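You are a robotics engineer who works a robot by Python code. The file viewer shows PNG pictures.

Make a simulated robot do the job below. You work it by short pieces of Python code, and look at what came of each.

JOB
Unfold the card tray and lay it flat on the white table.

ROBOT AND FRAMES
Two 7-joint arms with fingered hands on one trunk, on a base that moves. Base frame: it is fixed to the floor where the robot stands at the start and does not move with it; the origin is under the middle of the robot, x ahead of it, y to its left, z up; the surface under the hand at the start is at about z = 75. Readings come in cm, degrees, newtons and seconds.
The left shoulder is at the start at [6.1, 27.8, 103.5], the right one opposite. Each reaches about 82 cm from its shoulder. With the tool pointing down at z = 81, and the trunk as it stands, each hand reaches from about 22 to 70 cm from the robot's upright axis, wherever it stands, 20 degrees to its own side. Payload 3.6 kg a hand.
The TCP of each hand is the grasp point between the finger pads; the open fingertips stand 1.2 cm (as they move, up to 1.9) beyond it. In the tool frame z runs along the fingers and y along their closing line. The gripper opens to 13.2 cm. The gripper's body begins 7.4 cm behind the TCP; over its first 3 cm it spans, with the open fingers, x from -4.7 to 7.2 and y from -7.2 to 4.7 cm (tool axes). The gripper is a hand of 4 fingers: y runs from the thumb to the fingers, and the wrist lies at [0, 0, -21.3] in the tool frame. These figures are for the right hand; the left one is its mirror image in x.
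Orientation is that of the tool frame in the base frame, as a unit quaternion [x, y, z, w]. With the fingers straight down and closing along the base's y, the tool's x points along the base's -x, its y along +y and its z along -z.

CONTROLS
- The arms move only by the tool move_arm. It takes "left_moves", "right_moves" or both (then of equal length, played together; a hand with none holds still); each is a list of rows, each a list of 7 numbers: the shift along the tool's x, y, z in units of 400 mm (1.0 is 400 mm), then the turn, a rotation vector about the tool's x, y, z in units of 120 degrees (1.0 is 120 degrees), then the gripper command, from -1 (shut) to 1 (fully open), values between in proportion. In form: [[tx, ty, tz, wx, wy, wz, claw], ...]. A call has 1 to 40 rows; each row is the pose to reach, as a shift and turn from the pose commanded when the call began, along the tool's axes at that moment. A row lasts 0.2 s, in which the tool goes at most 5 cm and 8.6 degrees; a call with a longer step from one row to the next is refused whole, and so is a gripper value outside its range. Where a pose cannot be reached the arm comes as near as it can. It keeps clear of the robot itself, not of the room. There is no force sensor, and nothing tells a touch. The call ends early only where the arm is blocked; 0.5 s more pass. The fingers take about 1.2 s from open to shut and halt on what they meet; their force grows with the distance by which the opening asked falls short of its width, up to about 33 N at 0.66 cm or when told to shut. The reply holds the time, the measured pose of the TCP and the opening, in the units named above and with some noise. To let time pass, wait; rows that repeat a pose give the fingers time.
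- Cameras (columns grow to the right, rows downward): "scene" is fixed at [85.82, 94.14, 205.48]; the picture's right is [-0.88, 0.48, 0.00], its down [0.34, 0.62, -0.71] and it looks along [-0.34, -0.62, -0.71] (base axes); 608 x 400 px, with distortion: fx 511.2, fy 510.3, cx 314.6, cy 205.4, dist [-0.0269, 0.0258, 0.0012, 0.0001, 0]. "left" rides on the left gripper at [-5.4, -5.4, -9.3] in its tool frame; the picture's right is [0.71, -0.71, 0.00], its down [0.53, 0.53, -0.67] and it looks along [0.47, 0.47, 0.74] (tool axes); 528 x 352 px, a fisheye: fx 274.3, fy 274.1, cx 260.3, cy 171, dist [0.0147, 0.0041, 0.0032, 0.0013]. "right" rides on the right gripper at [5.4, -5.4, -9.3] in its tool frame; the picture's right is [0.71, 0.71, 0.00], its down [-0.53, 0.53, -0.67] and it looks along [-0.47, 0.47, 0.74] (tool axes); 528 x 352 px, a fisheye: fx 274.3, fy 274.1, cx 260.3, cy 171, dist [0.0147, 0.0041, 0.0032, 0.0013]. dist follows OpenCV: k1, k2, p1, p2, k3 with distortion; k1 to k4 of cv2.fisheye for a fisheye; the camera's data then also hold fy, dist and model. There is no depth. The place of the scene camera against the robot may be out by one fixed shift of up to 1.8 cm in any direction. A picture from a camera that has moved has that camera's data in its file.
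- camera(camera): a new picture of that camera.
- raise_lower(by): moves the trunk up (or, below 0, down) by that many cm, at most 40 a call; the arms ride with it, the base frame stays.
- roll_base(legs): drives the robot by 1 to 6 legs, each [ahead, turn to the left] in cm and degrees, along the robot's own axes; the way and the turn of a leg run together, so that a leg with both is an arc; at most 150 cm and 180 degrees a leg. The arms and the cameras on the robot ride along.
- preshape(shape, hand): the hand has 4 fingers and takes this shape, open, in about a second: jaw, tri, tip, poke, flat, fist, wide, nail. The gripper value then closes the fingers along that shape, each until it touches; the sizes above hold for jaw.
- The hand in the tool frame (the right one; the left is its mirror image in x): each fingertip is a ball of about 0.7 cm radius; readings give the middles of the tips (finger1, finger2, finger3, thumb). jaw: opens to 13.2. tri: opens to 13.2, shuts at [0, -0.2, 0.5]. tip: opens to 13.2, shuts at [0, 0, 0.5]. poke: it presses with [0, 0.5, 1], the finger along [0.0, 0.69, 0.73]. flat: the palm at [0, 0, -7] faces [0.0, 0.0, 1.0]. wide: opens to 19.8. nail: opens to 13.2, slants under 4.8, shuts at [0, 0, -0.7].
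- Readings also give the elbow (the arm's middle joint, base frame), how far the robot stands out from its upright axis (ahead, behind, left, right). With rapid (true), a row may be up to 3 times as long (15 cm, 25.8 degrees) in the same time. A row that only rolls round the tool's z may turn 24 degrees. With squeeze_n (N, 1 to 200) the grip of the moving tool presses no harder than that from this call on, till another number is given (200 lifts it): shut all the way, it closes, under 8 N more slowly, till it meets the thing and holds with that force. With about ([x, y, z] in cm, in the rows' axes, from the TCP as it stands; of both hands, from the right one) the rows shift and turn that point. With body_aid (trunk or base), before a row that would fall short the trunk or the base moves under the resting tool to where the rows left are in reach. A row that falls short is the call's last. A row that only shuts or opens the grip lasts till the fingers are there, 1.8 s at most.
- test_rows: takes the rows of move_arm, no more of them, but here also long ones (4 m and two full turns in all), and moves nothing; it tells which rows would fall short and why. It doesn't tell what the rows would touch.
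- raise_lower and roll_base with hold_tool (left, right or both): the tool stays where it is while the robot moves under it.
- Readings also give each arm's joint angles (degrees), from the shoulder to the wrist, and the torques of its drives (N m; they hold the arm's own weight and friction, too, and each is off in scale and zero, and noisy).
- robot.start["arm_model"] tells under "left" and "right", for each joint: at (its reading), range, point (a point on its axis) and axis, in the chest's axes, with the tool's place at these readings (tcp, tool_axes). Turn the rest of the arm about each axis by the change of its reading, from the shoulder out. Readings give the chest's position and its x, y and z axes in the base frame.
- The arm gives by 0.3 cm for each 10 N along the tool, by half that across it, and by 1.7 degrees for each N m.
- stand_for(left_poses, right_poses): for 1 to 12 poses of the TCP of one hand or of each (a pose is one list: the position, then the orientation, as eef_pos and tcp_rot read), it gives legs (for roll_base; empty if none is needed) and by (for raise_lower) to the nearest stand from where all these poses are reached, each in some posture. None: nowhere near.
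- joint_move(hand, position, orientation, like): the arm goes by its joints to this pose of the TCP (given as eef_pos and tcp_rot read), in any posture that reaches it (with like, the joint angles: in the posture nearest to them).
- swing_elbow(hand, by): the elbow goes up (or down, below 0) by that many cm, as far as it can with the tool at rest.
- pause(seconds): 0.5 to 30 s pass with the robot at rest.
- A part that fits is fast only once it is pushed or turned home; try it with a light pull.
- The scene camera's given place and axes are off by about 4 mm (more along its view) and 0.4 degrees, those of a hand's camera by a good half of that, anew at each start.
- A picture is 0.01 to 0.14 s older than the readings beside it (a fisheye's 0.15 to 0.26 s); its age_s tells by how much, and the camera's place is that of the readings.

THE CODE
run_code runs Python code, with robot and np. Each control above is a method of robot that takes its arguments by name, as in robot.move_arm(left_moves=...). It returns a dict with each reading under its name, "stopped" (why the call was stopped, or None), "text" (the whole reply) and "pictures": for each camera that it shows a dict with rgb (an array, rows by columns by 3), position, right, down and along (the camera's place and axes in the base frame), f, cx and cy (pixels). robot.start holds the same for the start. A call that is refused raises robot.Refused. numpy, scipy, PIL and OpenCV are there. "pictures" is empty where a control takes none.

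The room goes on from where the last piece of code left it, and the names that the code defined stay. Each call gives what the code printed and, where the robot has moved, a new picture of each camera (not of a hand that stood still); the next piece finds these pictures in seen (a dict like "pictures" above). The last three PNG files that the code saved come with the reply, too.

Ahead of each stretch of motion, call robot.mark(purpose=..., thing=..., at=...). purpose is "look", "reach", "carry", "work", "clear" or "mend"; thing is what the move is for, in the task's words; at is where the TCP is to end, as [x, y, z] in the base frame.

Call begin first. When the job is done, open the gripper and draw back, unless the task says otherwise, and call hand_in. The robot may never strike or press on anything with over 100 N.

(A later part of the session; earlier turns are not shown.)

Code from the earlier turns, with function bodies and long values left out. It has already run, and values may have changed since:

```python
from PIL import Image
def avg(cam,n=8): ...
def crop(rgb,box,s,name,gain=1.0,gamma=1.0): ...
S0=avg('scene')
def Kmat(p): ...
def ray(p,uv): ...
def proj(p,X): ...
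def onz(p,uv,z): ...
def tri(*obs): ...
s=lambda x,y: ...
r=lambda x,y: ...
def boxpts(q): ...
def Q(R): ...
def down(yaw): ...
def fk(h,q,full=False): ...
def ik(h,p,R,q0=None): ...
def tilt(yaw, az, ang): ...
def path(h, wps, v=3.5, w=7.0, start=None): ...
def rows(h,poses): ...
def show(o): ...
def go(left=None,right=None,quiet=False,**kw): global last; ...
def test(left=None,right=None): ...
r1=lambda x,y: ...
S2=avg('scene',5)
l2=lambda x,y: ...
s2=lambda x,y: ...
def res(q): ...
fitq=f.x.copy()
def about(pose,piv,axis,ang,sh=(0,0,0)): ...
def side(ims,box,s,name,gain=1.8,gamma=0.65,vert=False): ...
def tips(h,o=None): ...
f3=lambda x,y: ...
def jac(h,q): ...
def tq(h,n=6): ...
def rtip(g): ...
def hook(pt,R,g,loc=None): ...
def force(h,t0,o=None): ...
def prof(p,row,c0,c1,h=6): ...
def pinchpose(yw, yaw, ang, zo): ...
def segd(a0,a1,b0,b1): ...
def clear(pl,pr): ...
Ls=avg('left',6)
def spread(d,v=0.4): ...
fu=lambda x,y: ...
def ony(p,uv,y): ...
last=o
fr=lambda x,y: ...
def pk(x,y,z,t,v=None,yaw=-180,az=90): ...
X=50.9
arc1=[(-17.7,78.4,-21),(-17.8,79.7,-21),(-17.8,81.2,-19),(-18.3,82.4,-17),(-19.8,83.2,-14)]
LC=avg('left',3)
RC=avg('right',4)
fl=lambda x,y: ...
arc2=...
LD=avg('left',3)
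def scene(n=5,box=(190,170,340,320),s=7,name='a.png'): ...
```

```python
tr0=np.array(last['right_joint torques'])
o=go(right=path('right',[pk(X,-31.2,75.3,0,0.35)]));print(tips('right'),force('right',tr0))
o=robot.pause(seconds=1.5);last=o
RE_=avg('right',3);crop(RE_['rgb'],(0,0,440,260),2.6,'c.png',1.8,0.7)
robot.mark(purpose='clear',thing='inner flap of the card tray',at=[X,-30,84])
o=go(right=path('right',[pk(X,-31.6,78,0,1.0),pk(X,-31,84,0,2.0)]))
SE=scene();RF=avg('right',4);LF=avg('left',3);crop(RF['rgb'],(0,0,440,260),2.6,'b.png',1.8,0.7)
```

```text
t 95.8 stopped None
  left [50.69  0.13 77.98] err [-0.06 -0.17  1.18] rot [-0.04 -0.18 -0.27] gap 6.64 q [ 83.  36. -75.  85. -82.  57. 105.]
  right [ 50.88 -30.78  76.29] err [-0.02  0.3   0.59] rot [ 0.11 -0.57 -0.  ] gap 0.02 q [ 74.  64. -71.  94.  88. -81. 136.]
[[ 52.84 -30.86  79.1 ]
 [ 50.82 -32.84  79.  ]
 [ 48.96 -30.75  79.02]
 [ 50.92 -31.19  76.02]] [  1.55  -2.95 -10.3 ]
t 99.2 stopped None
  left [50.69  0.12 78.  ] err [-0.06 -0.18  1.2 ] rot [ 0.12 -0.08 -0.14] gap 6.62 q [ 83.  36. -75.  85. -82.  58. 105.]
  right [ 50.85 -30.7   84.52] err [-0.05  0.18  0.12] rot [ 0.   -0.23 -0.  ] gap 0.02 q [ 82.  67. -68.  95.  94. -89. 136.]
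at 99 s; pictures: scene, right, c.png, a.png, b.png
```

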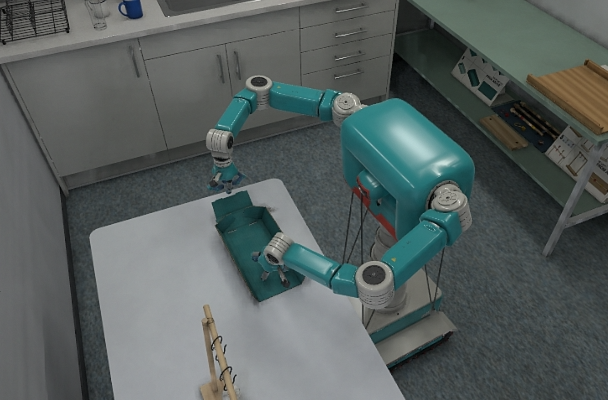

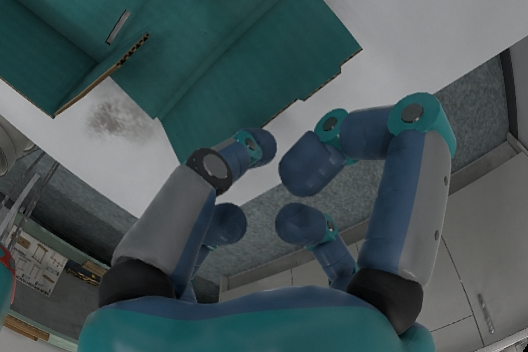

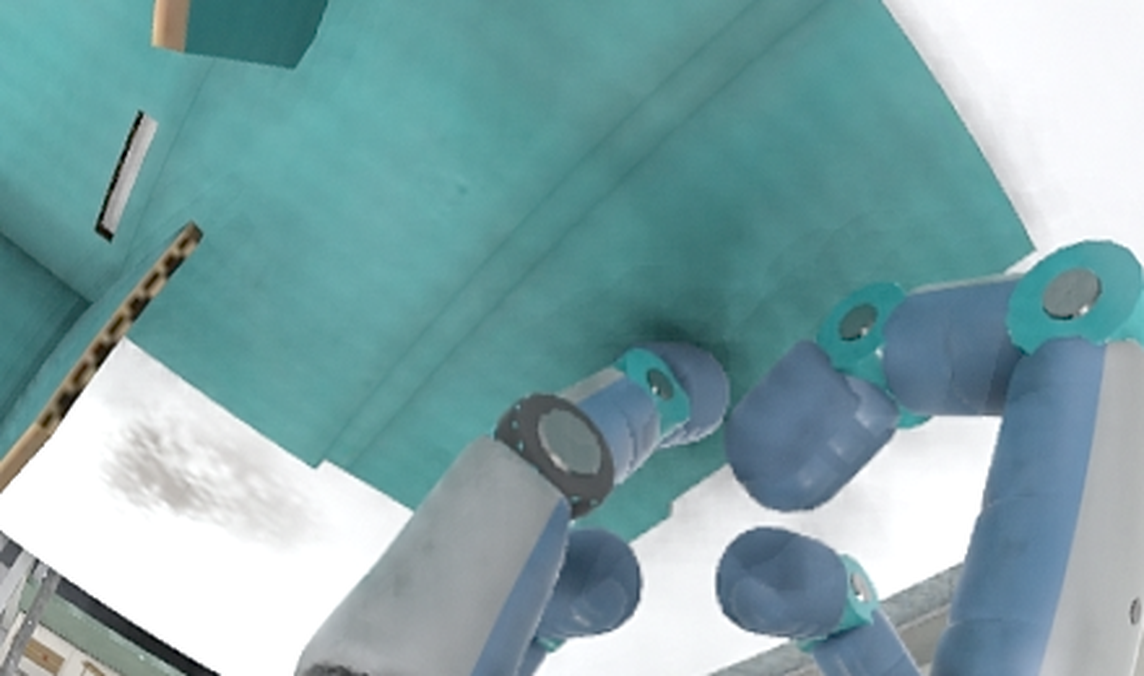

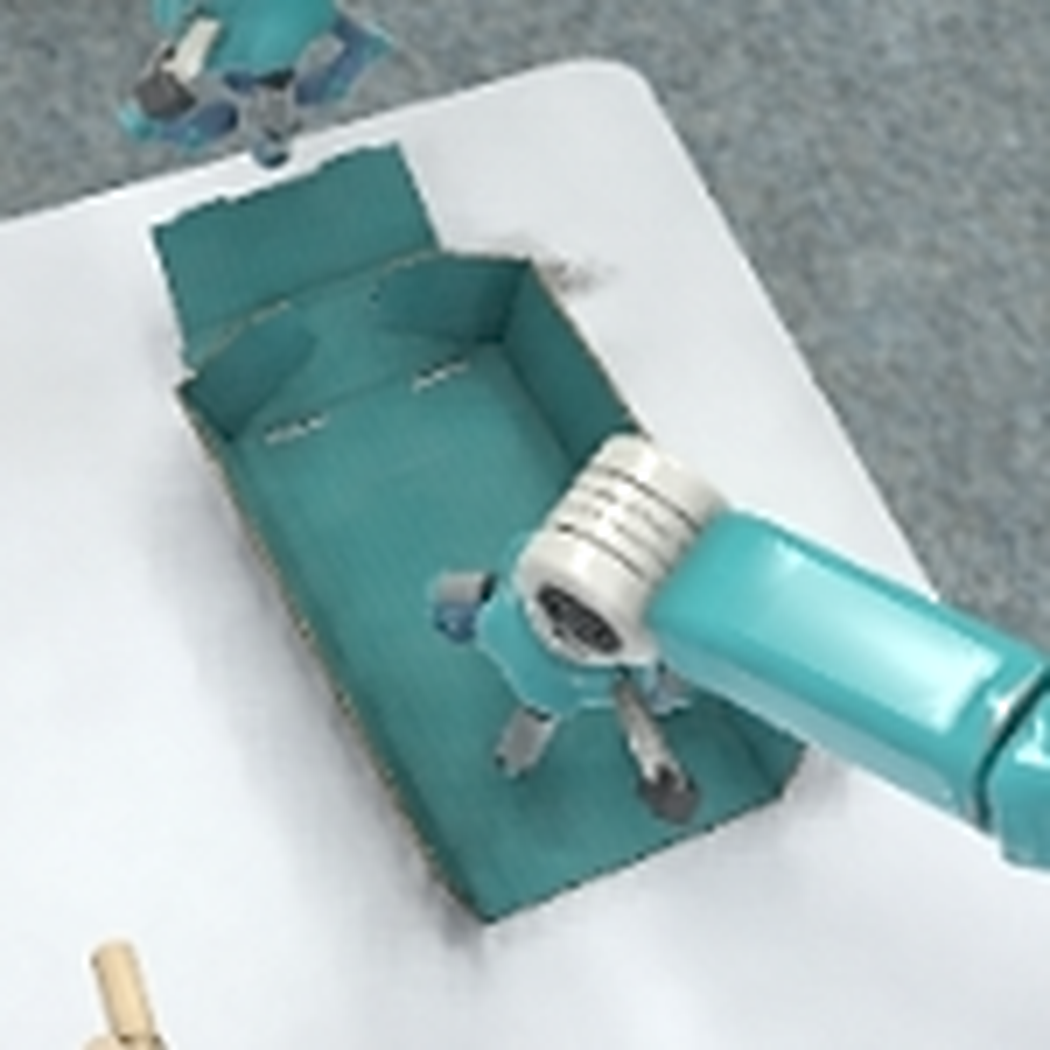

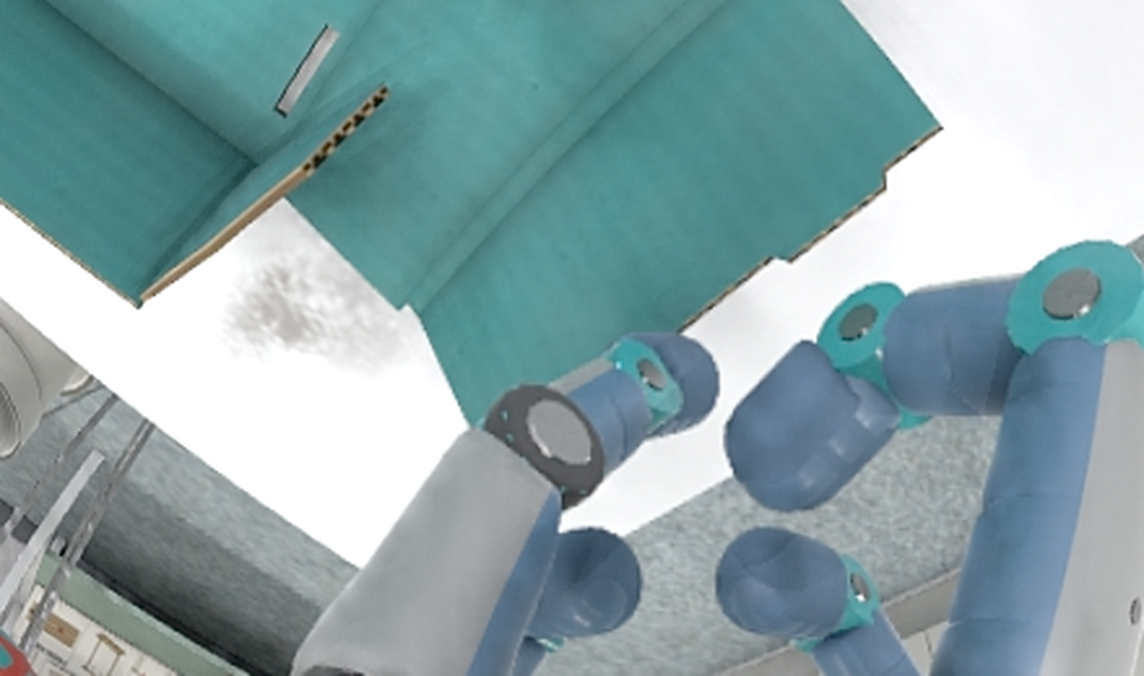

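```python
g=lambda x,y:(x/2.6-.5,y/2.6-.5);sg=lambda x,y:(190+x/7-.5,170+y/7-.5)
for n,uv in dict(wallA=(315,468),stripA=(325,460),B=(343,470),flapcorner=(1033,250),slot1=(97,232),slot2=(141,111),H1=(120,278),H2=(210,60),floorcorner=(92,302),Aline=(750,5),Bline=(820,5),edge=(700,485)).items():print(n,onz(RE_,g(*uv),75.3))
print('flap far corner',tri((RF,g(942,128)),(SE,sg(153,229))))
print('flap near corner',tri((RF,g(472,428)),(SE,sg(398,145))))
print('near wall top end',tri((RF,g(138,306)),(SE,sg(529,260))))
print('slot',tri((RF,g(281,113)),(SE,sg(467,366))))
print('ear tip',tri((RF,g(387,90)),(SE,sg(376,297))))
def onx(p,uv,x):
    o,d=ray(p,uv);return o+d*(x-o[0])/d[0]
print('A',onx(RF,g(397,309),43.65),onx(RF,g(410,304),44.2),'B',onx(RF,g(420,318),44.2),'edge',onx(RF,g(472,428),44.2))
```

```text
wallA [ 43.43 -27.04  75.3 ]
stripA [ 43.85 -27.12  75.3 ]
B [ 43.89 -27.58  75.3 ]
flapcorner [ 57.23 -33.53  75.3 ]
slot1 [ 45.6 -20.4  75.3]
slot2 [ 48.56 -20.4   75.3 ]
H1 [ 44.94 -21.25  75.3 ]
H2 [ 50.17 -21.21  75.3 ]
floorcorner [ 43.83 -20.78  75.3 ]
Aline [ 56.15 -27.2   75.3 ]
Bline [ 56.9  -27.87  75.3 ]
edge [ 49.13 -33.45  75.3 ]
flap far corner (array([ 57.22, -31.54,  80.68]), [0.08, 0.08])
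flap near corner (array([ 45.04, -29.6 ,  81.83]), [0.51, 0.51])
near wall top end (array([ 41.81, -20.69,  80.78]), [0.09, 0.09])
slot (array([ 45.66, -20.44,  75.4 ]), [0.13, 0.13])
ear tip (array([ 49.31, -23.25,  79.15]), [0.31, 0.31])
A [ 43.65 -26.63  77.11] [ 44.2  -26.82  77.31] B [ 44.2  -27.26  77.57] edge [ 44.2  -29.8   80.17]
at 99 s; pictures: none, as the robot has not moved
```

```python
from PIL import ImageDraw
ZT=75.1;TH=0.25
def blank(st):
    # frame: origin middle of crease H, u toward the end flap, v toward wall '+'
    h=np.radians(st['h']);u=np.array([np.cos(h),np.sin(h),0]);v=np.array([-u[1],u[0],0]);z=np.array([0,0,1.]);o=np.array([st['x'],st['y'],ZT+TH])
    Pn={};W=6.95;Lf=31.2
    Pn['floor']=[o+v*W,o-v*W,o-v*W-u*Lf,o+v*W-u*Lf]
    def d(a):return u*np.cos(np.radians(a))+z*np.sin(np.radians(a))
    A=o+5.9*d(st['H']);B=A+0.6*d(st['H']+st['A']);E=B+5.8*d(st['H']+st['A']+st['B'])
    Pn['end']=[o+v*7.15,o-v*7.15,A-v*7.15,A+v*7.15];Pn['flap']=[B+v*6.68,B-v*6.68,E-v*6.68,E+v*6.68]
    for sg_,k in((1,'p'),(-1,'m')):
        w=np.radians(st['W'+k]);a=sg_*v*np.cos(w)+z*np.sin(w);n=-sg_*v*np.sin(w)+z*np.cos(w);c=o+sg_*v*W-u*0.35
        Pn['wall'+k]=[c,c+a*5.7,c+a*5.7-u*(Lf-.35),c-u*(Lf-.35)]
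        b=np.radians(st['E'+k]);e=u*np.cos(b)+n*np.sin(b)
        Pn['ear'+k]=[c+a*.3,c+a*5.4,c+a*5.4+e*2.9,c+a*4.3+e*6.3,c+a*1.2+e*6.3]
        Pn['fr'+k]=(c,a,n,u)
    return Pn
def overlay(p,st,box,s,name,gain=1.6,gamma=0.75):
    crop(p['rgb'],box,s,name,gain,gamma);im=Image.open(name);dr=ImageDraw.Draw(im)
    for k,pl in blank(st).items():
        if k.startswith('fr'):continue
        for a,b in zip(pl,pl[1:]+pl[:1]):
            uv=(proj(p,np.linspace(a,b,12))+.5-np.array(box[:2]))*s
            if np.abs(uv).max()<6000:dr.line([tuple(q) for q in uv],fill=(255,40,40),width=1)
    im.save(name)
st=dict(x=50.55,y=-21.2,h=-90.3,H=14,A=15,B=15,Wp=71,Wm=71,Ep=69,Em=69)
overlay(SE,st,(190,170,340,320),7,'a.png');overlay(RF,st,(0,0,440,260),2.6,'b.png');overlay(LF,st,(160,160,360,280),6,'c.png',2.2,.6)
```

```text
at 99 s; pictures: a.png, b.png, c.png
```

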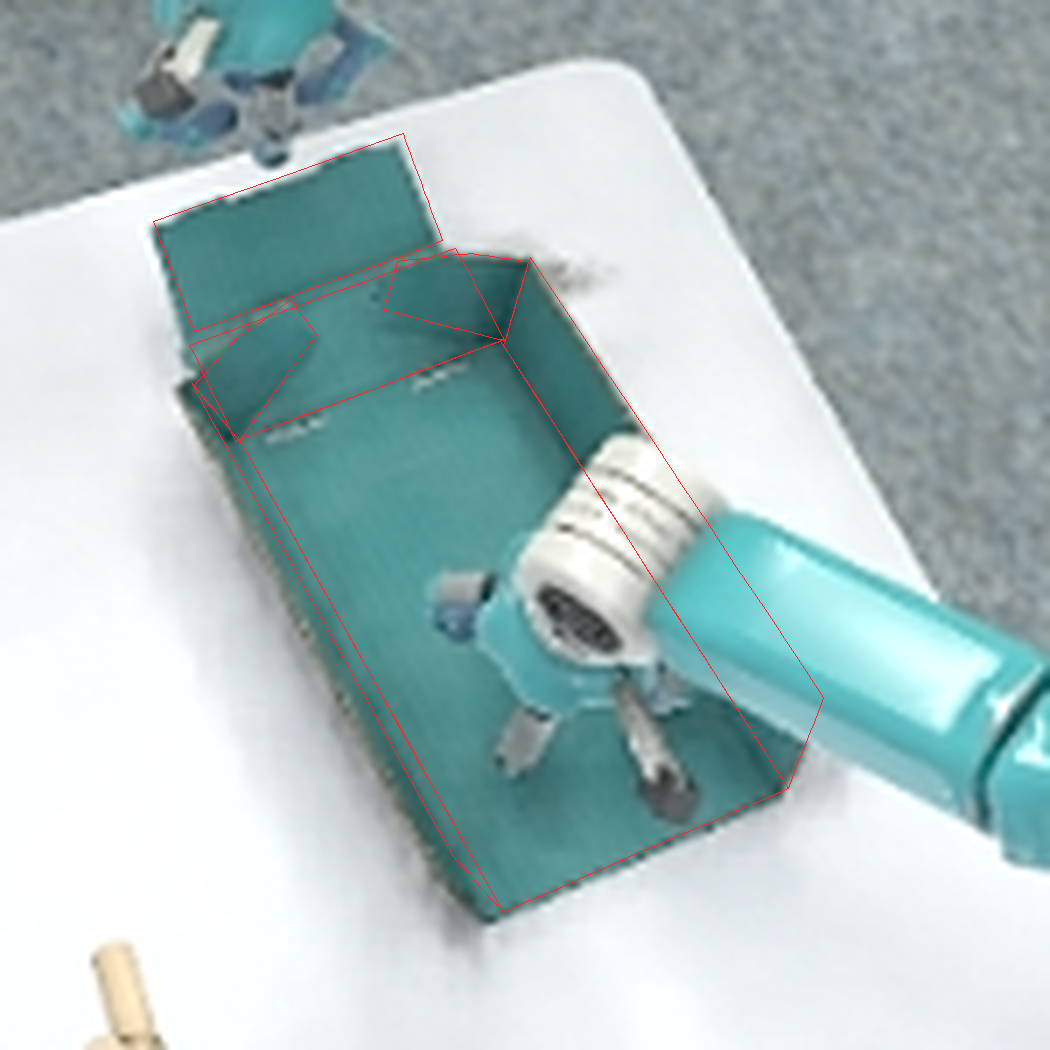

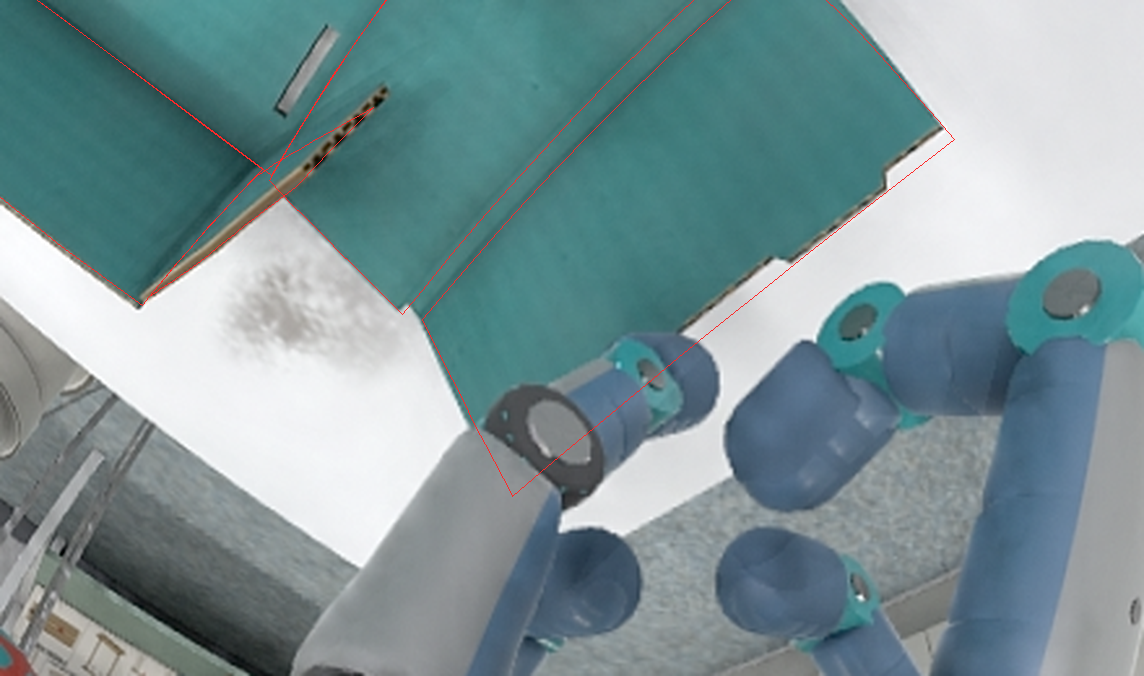

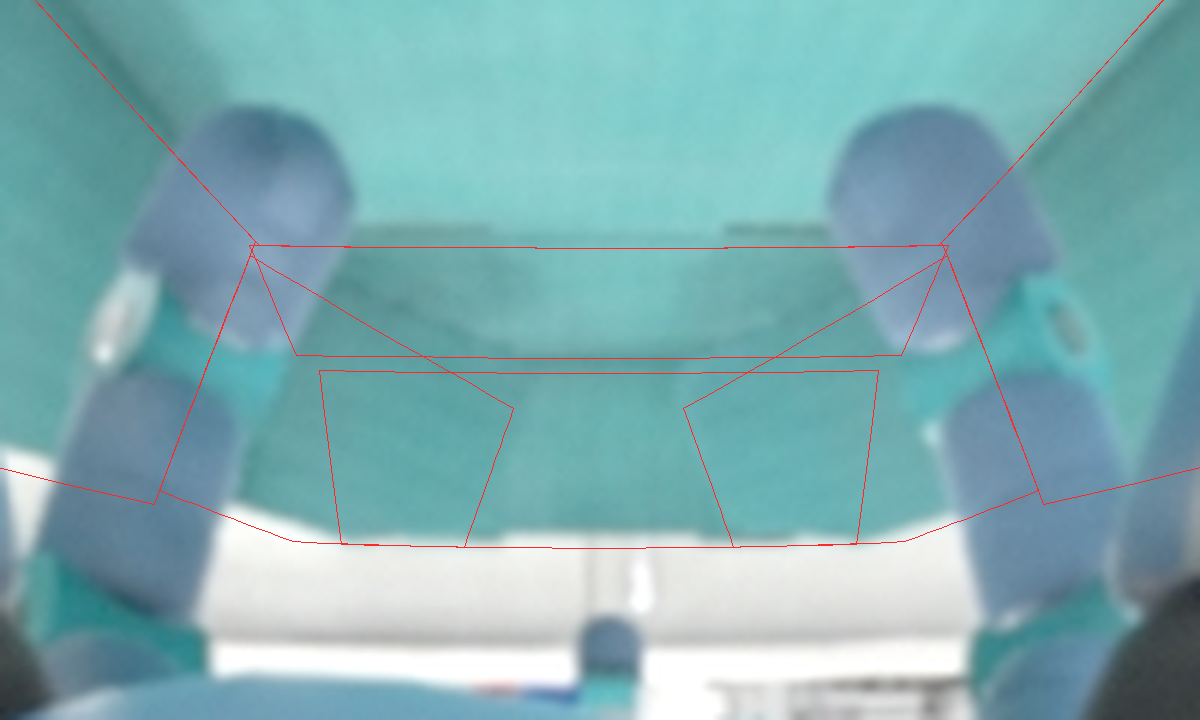

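```python
SOFF=np.array([-0.05,-1.3,0.3])
def scene(n=5,box=(190,170,340,320),s=7,name='a.png'):
    S=avg('scene',n);S['position']=S['position']-SOFF;crop(S['rgb'],box,s,name,1.5,0.8);return S
def earball(k,beta,aa=3.9,rho=4.3):
    c,a,n,u=blank(st)['fr'+k];b=np.radians(beta)
    return c+a*aa+(u*np.cos(b)+n*np.sin(b))*rho+(-u*np.sin(b)+n*np.cos(b))*0.72
def earpath(k,end=-17):
    b0=earball(k,82)
    return [pk(b0[0],b0[1]+0.3,83.6,0,3),pk(*b0,0,1.5)]+[pk(*earball(k,b),0,1.5) for b in np.linspace(65,end,6)]
pm=earpath('m');e=earball('m',-17);e2=earball('m',8)
pth=path('right',[pk(48.5,-25,84.3,0,3)]+pm)
print(e,earball('p',-17));test(right=pth)
robot.mark(purpose='work',thing='near ear of the card tray, folded out',at=list(pth[-1][0]))
o=go(right=pth);print(tips('right'))
RG=avg('right',3);overlay(RG,dict(st,Em=-17),(0,0,440,260),2.6,'b.png')
pth=path('right',[pk(e2[0]+.2,e2[1],e2[2]+0.6,0,1.5),pk(e2[0]+3,e2[1]+1,83.5,0,2.5),pk(*(earball('p',82)[:2]+[0,.3]),83.6,0,3)])
robot.mark(purpose='reach',thing='far ear of the card tray',at=list(pth[-1][0]))
o=go(right=pth)
RH=avg('right',3);SH=scene();overlay(SH,dict(st,Em=0),(190,170,340,320),7,'a.png');overlay(RH,dict(st,Em=0),(0,0,440,260),2.6,'c.png')
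```

```text
[ 41.77 -25.13  78.85] [ 59.29 -25.22  78.85]
every row is in reach
right fingertips at the last pose, as now bent (base frame): [[43.8, -24.8, 81.9], [41.8, -26.8, 81.9], [39.9, -24.8, 81.9], [41.8, -24.8, 78.7]]
t 102.5 stopped None
  left [50.68  0.13 78.02] err [-0.07 -0.17  1.22] rot [ 0.13 -0.11 -0.25] gap 6.56 q [ 82.  35. -75.  85. -82.  57. 105.]
  right [ 41.91 -24.9   79.26] err [0.14 0.11 0.01] rot [ 0.11 -0.34 -0.  ] gap 0.02 q [ 76.  67. -70. 118.  87. -84. 158.]
[[ 43.88 -24.98  82.06]
 [ 41.86 -26.96  81.97]
 [ 40.   -24.87  82.  ]
 [ 41.95 -24.96  78.73]]
t 104.4 stopped None
  left [50.69  0.12 78.01] err [-0.06 -0.18  1.21] rot [ 0.23 -0.15 -0.24] gap 6.59 q [ 83.  36. -75.  85. -82.  57. 106.]
  right [ 54.81 -20.06  83.95] err [ 0.16  0.28 -0.05] rot [-0.    0.11 -0.  ] gap 0.02 q [ 88.  48. -71.  82.  92. -91. 142.]
at 104 s; pictures: scene, right, b.png, a.png, c.png
```

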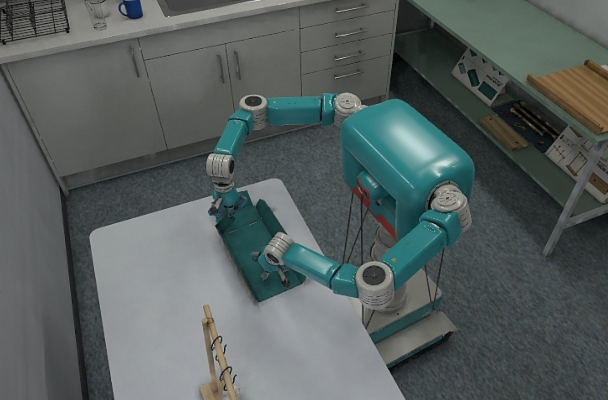

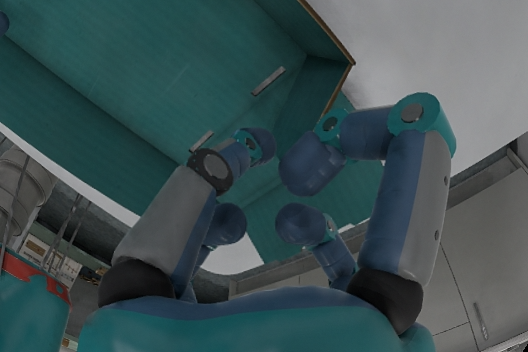

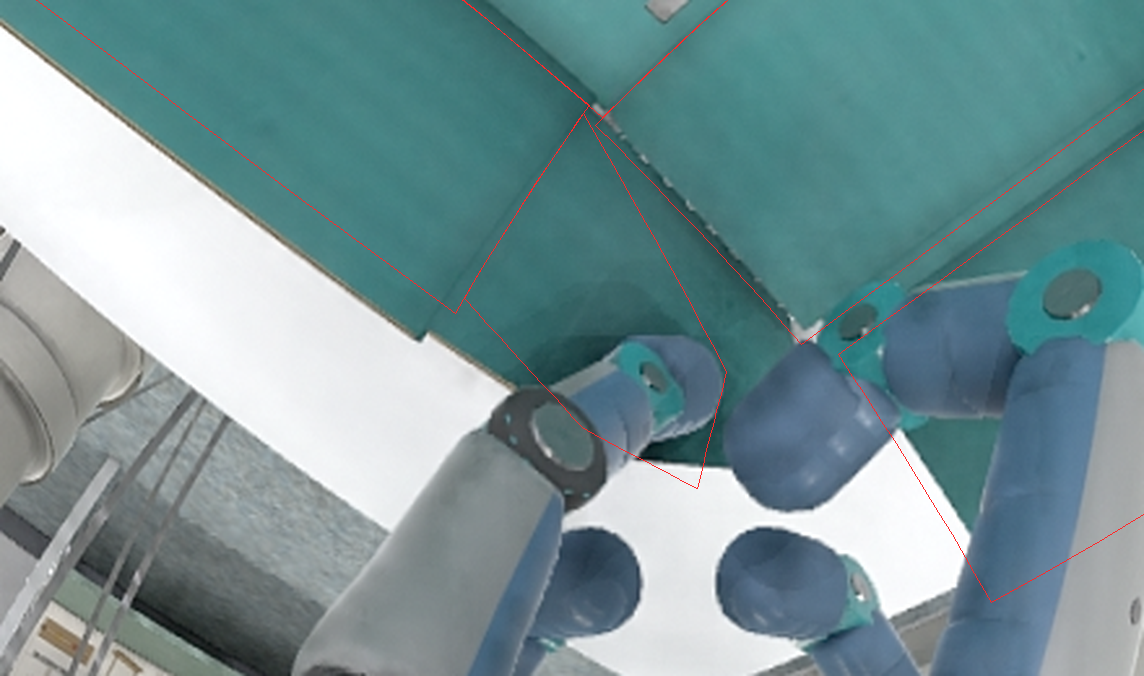

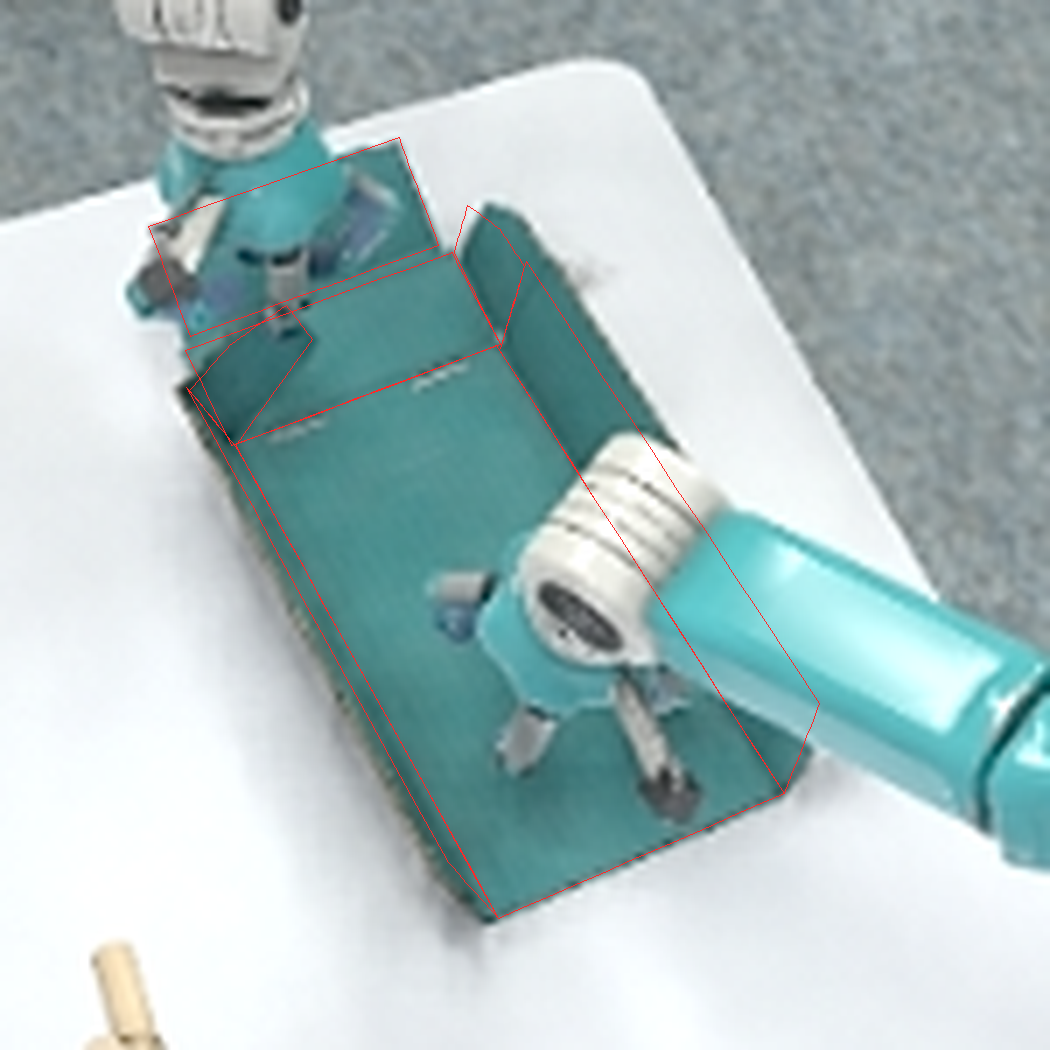

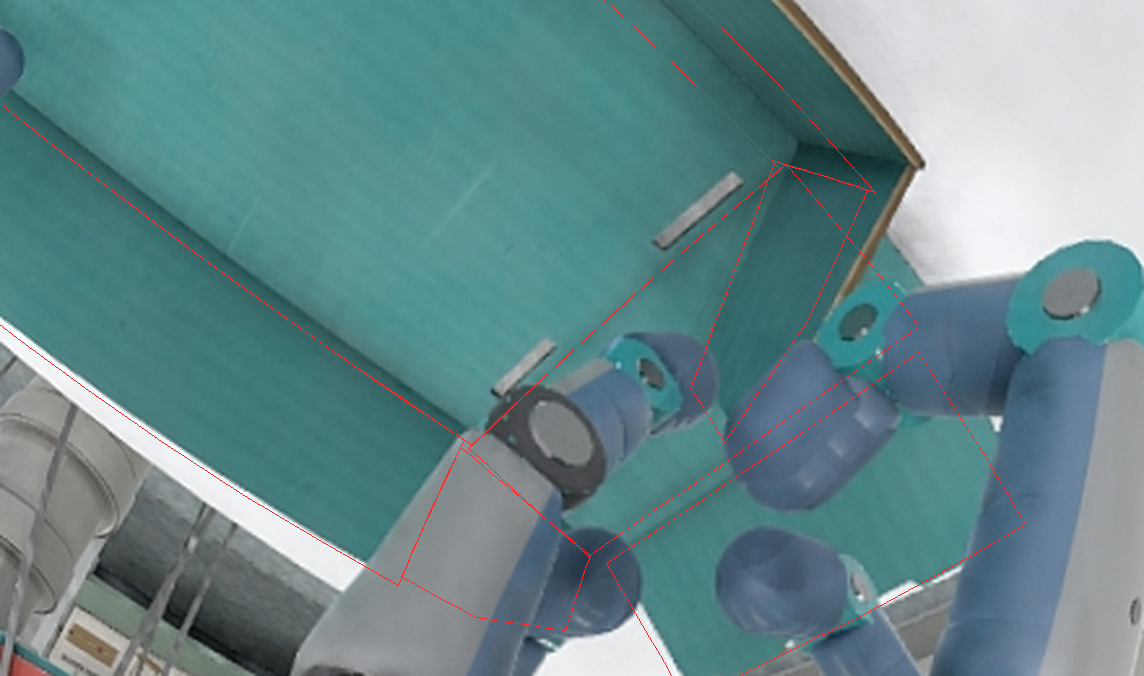

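```python
print('far corner',onz(RH,g(797,145),75.35),'slots',[onz(RH,g(*uv),75.35) for uv in[(733,173),(654,243),(547,341),(492,390)]])
print('far wall top',onz(RH,g(922,165),80.75),onz(RH,g(785,0),80.75))
print('RG corner',onz(RG,g(592,100),75.35),'RG wall top',[onz(RG,g(421,341),z) for z in(80,80.4,80.8)],[onz(RG,g(0,22),z) for z in(80,80.4,80.8)])
print('RH near top',[onz(RH,g(368,562),z) for z in(80,80.4,80.8)],[onz(RH,g(0,318),z) for z in(80,80.4,80.8)])
LH=avg('left',4)
crop(SH['rgb'],(240,190,290,235),20,'a.png',1.7,.8);crop(RG['rgb'],(140,20,340,200),5.5,'b.png',2,.7);crop(LH['rgb'],(140,170,380,290),5,'c.png',2.2,.65)
```

```text
far corner [ 58.28 -21.01  75.35] slots [array([ 56.53, -20.45,  75.35]), array([ 53.56, -20.44,  75.35]), array([ 48.9 , -20.38,  75.35]), array([ 46.13, -20.26,  75.35])]
far wall top [ 60.4  -21.04  80.75] [ 60.47 -17.01  80.75]
RG corner [ 43.72 -20.78  75.35] RG wall top [array([ 40.48, -20.8 ,  80.  ]), array([ 40.78, -20.74,  80.4 ]), array([ 41.09, -20.68,  80.8 ])] [array([ 40.6 , -12.24,  80.  ]), array([ 40.9 , -12.58,  80.4 ]), array([ 41.2 , -12.92,  80.8 ])]
RH near top [array([ 41.01, -19.81,  80.  ]), array([ 41.58, -19.66,  80.4 ]), array([ 42.16, -19.51,  80.8 ])] [array([41.04, -5.53, 80.  ]), array([41.61, -5.81, 80.4 ]), array([42.18, -6.09, 80.8 ])]
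at 104 s; pictures: a.png, b.png, c.png
```

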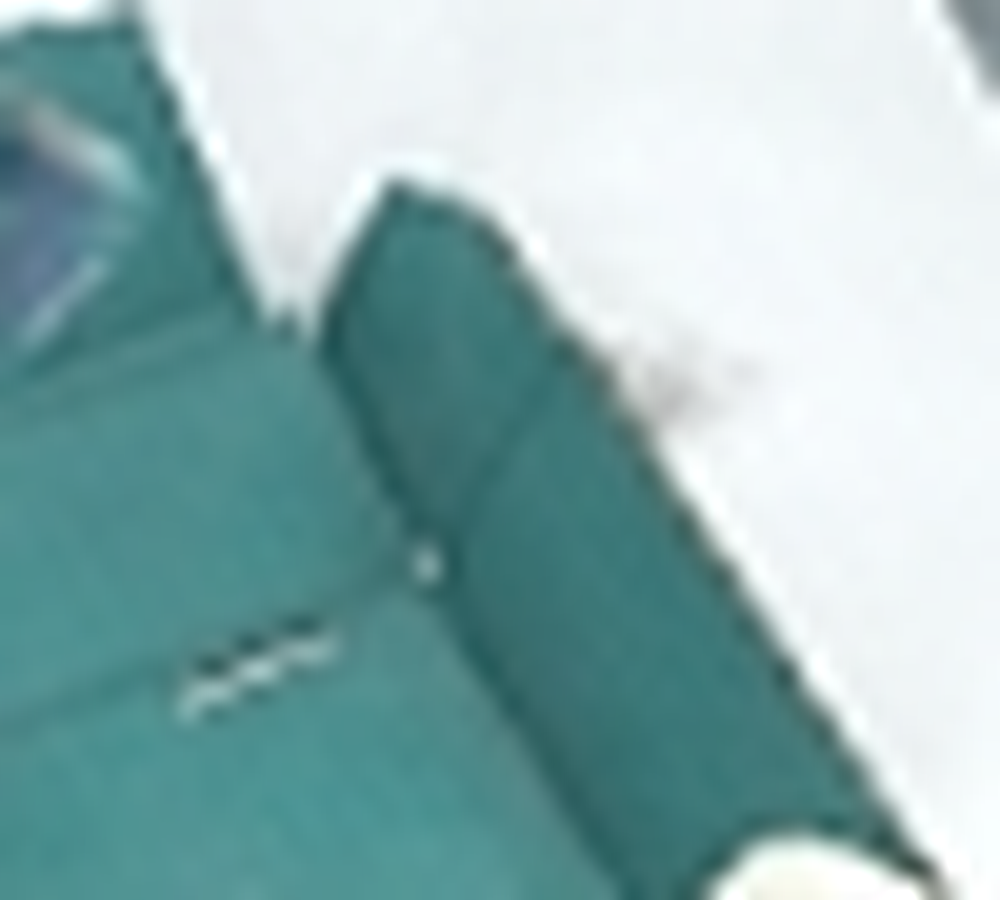

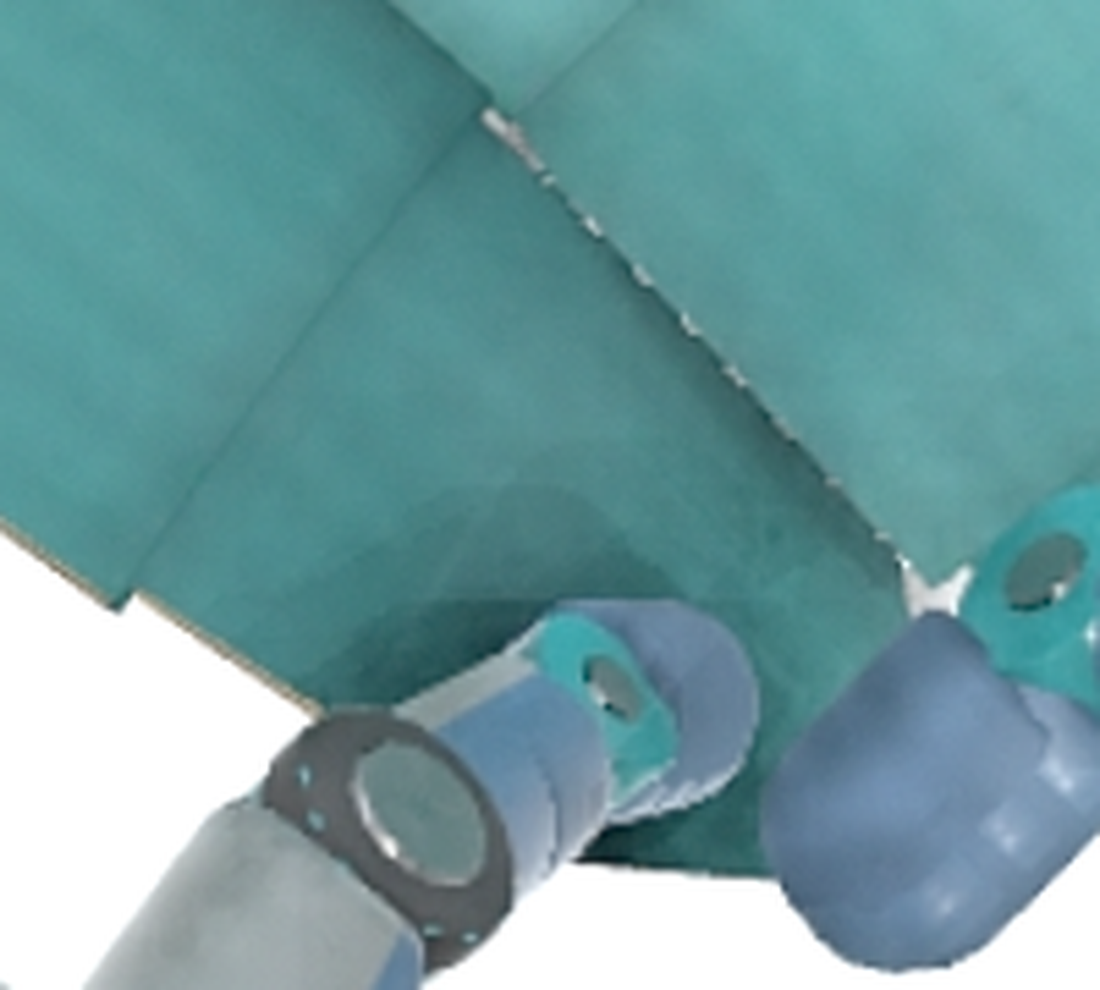

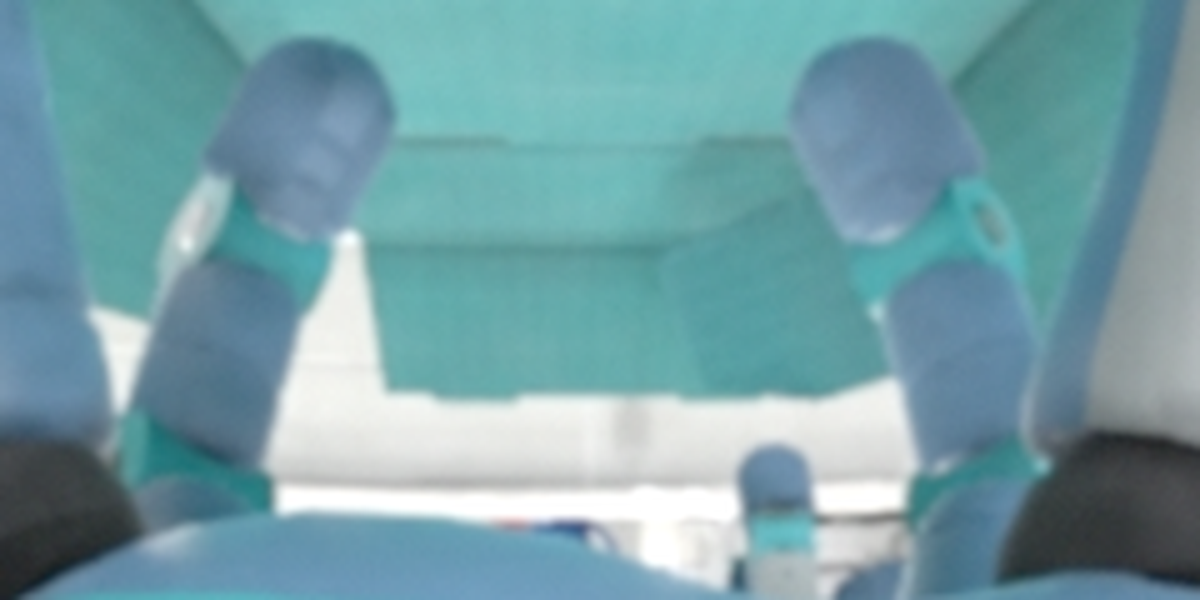

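```python
pts=[onz(RG,g(*uv),75.1) for uv in[(2,229),(200,384),(386,526)]]+[onz(RF,g(*uv),75.1) for uv in[(92,378),(230,478),(360,566)]]
print(np.array(pts))
ps=[onz(SH,sg(*uv),75.1) for uv in[(690,160),(800,360),(930,590)]]+[onz(S0,uv,75.1) for uv in[(320,244),(365,329),(404,398)]]
print(np.array(ps))
print('rod',tri((RG,g(195,392)),(RH,g(205,505))),onx(RG,g(100,548),13),onz(RG,g(100,548),75))
for p_,yw in[([26,-18,75],-135),([31,-18,80],-135),([26,-5,74],-135),([26,5,75],-135),([26,-15,75],-135),([26,-5,74],-110)]:
    q,e=ik('right',np.array(p_,float),down(yw),[76,67,-70,118,87,-84,120]);print(p_,yw,np.round(q),round(e,2),fk('right',q,1)[2][3])
for p_,yw in[([50.6,-5.5,76.6],45),([37.5,-4,76.6],39.5),([53,-5,76.6],-50.5),([53,0,76.6],-50.5),([37.5,-2,76.6],-140.5)]:
    q,e=ik('left',np.array(p_,float),down(yw),[83,36,-70,85,-82,90,yw]);print(p_,yw,np.round(q),round(e,2),fk('left',q,1)[2][3])
test(right=path('right',[([40,-19,85],down(-135),-1),([31,-18,81],None,-1),([26,-18,75],None,-1),([26,-5,74],None,-1),([26,5,75],None,-1)],v=4))
```

```text
[[ 31.39  -9.79  75.1 ]
 [ 31.05 -17.26  75.1 ]
 [ 30.15 -24.15  75.1 ]
 [ 30.17 -17.68  75.1 ]
 [ 29.74 -25.07  75.1 ]
 [ 29.06 -32.13  75.1 ]]
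[[ 29.02 -28.79  75.1 ]
 [ 30.68 -13.24  75.1 ]
 [ 32.24   2.76  75.1 ]
 [ 31.17  -1.1   75.1 ]
 [ 35.49  33.42  75.1 ]
 [ 37.67  55.71  75.1 ]]
rod (array([ 19.95, -14.81,  67.18]), [1.18, 1.18]) [ 13.   -15.17  72.15] [ 18.9  -15.93  75.  ]
[26, -18, 75] -135 [  46.   42.  -50.  143.   68. -114.  140.] 0.75 [ 26.13 -44.58  85.53]
[31, -18, 80] -135 [ 79.  59. -71. 138.  86. -87. 141.] 0.0 [ 30.9  -46.91 102.75]
[26, -5, 74] -135 [ 78.  27. -79. 128.  74. -92. 161.] 0.0 [ 36.01 -32.16  95.28]
[26, 5, 75] -135 [ 85.  10. -78. 110.  77. -90. 161.] 0.0 [ 36.15 -22.1   96.85]
[26, -15, 75] -135 [ 72.  48. -76. 143.  74. -90. 154.] 0.0 [ 32.64 -43.16  96.97]
[26, -5, 74] -110 [ 80.  28. -80. 128.  74. -89. 136.] 0.0 [ 36.31 -32.02  96.42]
[50.6, -5.5, 76.6] 45 [ 93.   8. -77.  56. -92.  84.  21.] 0.0 [ 36.23  19.46 100.8 ]
[37.5, -4, 76.6] 39.5 [ 89.  17. -77.  95. -97.  87.  44.] 0.0 [37.09 24.87 99.95]
[53, -5, 76.6] -50.5 [ 94.   6. -77.  47. -92.  84. -81.] 0.0 [ 35.84  18.13 100.84]
[53, 0, 76.6] -50.5 [ 91.  16. -76.  61. -93.  84. -78.] 0.0 [ 37.09  24.01 100.78]
[37.5, -2, 76.6] -140.5 [  88.   21.  -77.   99.  -97.   87. -135.] 0.0 [37.18 26.88 99.85]
every row is in reach
right fingertips at the last pose, as now bent (base frame): [[27.5, 6.6, 77.7], [27.5, 3.8, 77.7], [24.7, 3.9, 77.7], [26.1, 5.2, 74.4]]
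at 104 s; pictures: scene
```

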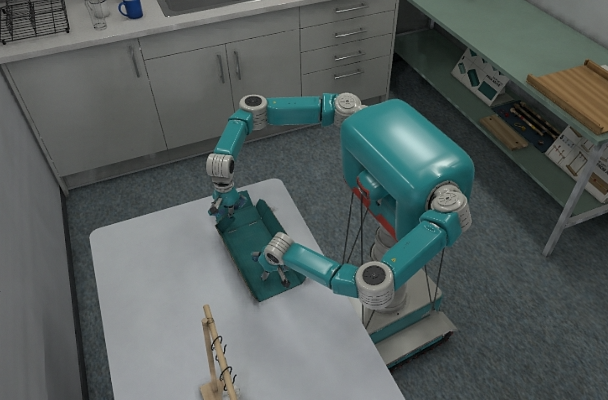

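```python
crop(S2['rgb'],(325,160,465,370),5,'a.png',1.7,.75)
LS=Ls
crop(RH['rgb'],(0,120,140,352),4.5,'b.png',1.9,.7)
for uv in[(342,280),(358,290)]:print([onz(S2,uv,z) for z in(20,30,40)])
```

```text
[array([  9.54, -18.91,  20.  ]), array([ 13.68, -12.72,  30.  ]), array([17.82, -6.54, 40.  ])]
[array([  6.16, -10.88,  20.  ]), array([10.48, -5.13, 30.  ]), array([14.8 ,  0.62, 40.  ])]
at 104 s; pictures: a.png, b.png
```

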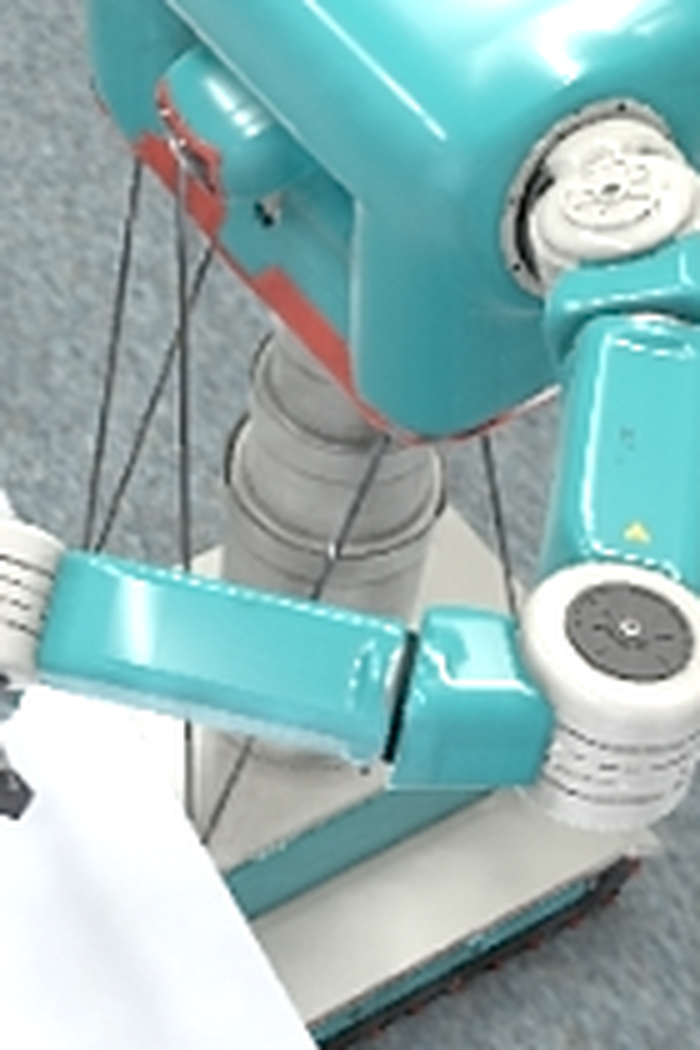

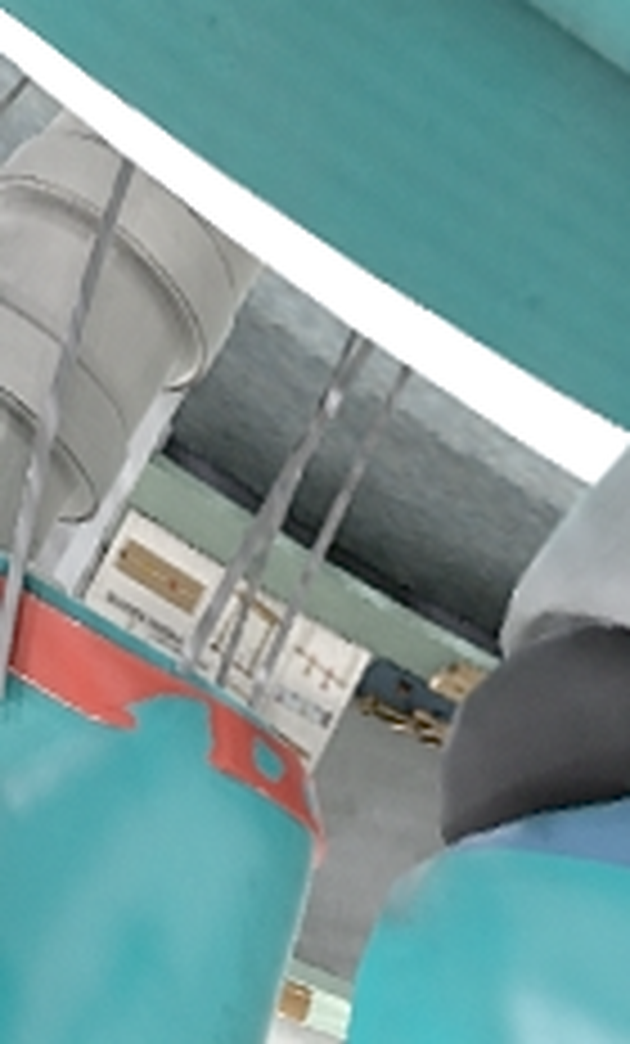

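```python
st.update(x=50.85,y=-21.2,h=-90.2,Wm=65,Em=0)
C0=np.array([50.9,-5.6])
robot.mark(purpose='reach',thing='middle of the floor of the card tray',at=[C0[0],C0[1],76.6])
YL=44.8
pL=path('left',[([50.75,0.3,79.3],None,0.0,1.3),([50.9,-3,80],tilt(90,-90,14),0.1),([C0[0],C0[1],78.6],down(YL),0.7),([C0[0],C0[1],77.2],down(YL),1.0,0.7),([C0[0],C0[1],76.7],None,1.0,0.3),([C0[0],C0[1],75.9],None,1.0,0.3)],w=8)
pR=path('right',[([50,-21,86.5],down(-170),-1),([38,-19,86],down(-140.7),-1)],v=2.5)
for i in range(0,len(pL),3):print(clear(pL[i],pR[min(i,len(pR)-1)])[-1])
k=len(pL)-3
o=go(left=pL[:k],right=pR,quiet=True);tl0=np.array(o['left_joint torques']);print(o['left_eef_pos'])
o=go(left=pL[k:]);print(tips('left'),force('left',tl0))
SI=scene();overlay(SI,st,(190,170,340,320),7,'a.png')
```

```text
[np.float64(33.0), np.float64(31.6), np.float64(32.2), np.float64(22.1)]
[np.float64(30.3), np.float64(28.9), np.float64(30.0), np.float64(21.2)]
[np.float64(26.4), np.float64(25.4), np.float64(26.4), np.float64(20.9)]
[np.float64(23.9), np.float64(22.9), np.float64(23.9), np.float64(20.6)]
[np.float64(21.0), np.float64(19.7), np.float64(21.0), np.float64(19.2)]
[np.float64(20.6), np.float64(18.6), np.float64(20.6), np.float64(18.6)]
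[np.float64(20.9), np.float64(18.6), np.float64(20.9), np.float64(18.6)]
[50.74, -5.71, 76.73]
t 110.2 stopped None
  left [50.84 -5.76 76.36] err [-0.06 -0.16  0.46] rot [0.   0.   0.23] gap 13.18 q [ 96.   8. -83.  54. -86.  80.  20.]
  right [ 38.04 -18.68  86.07] err [0.04 0.32 0.07] rot [ 0.11  0.04 -0.15] gap 0.02 q [ 85.  61. -66. 124.  96. -91. 132.]
[[ 55.97  -0.61  75.86]
 [ 45.65  -0.57  75.78]
 [ 45.75 -10.92  75.84]
 [ 55.99 -10.93  75.88]] [-0.78 -1.56 -7.73]
at 110 s; pictures: scene, right, left, a.png
```

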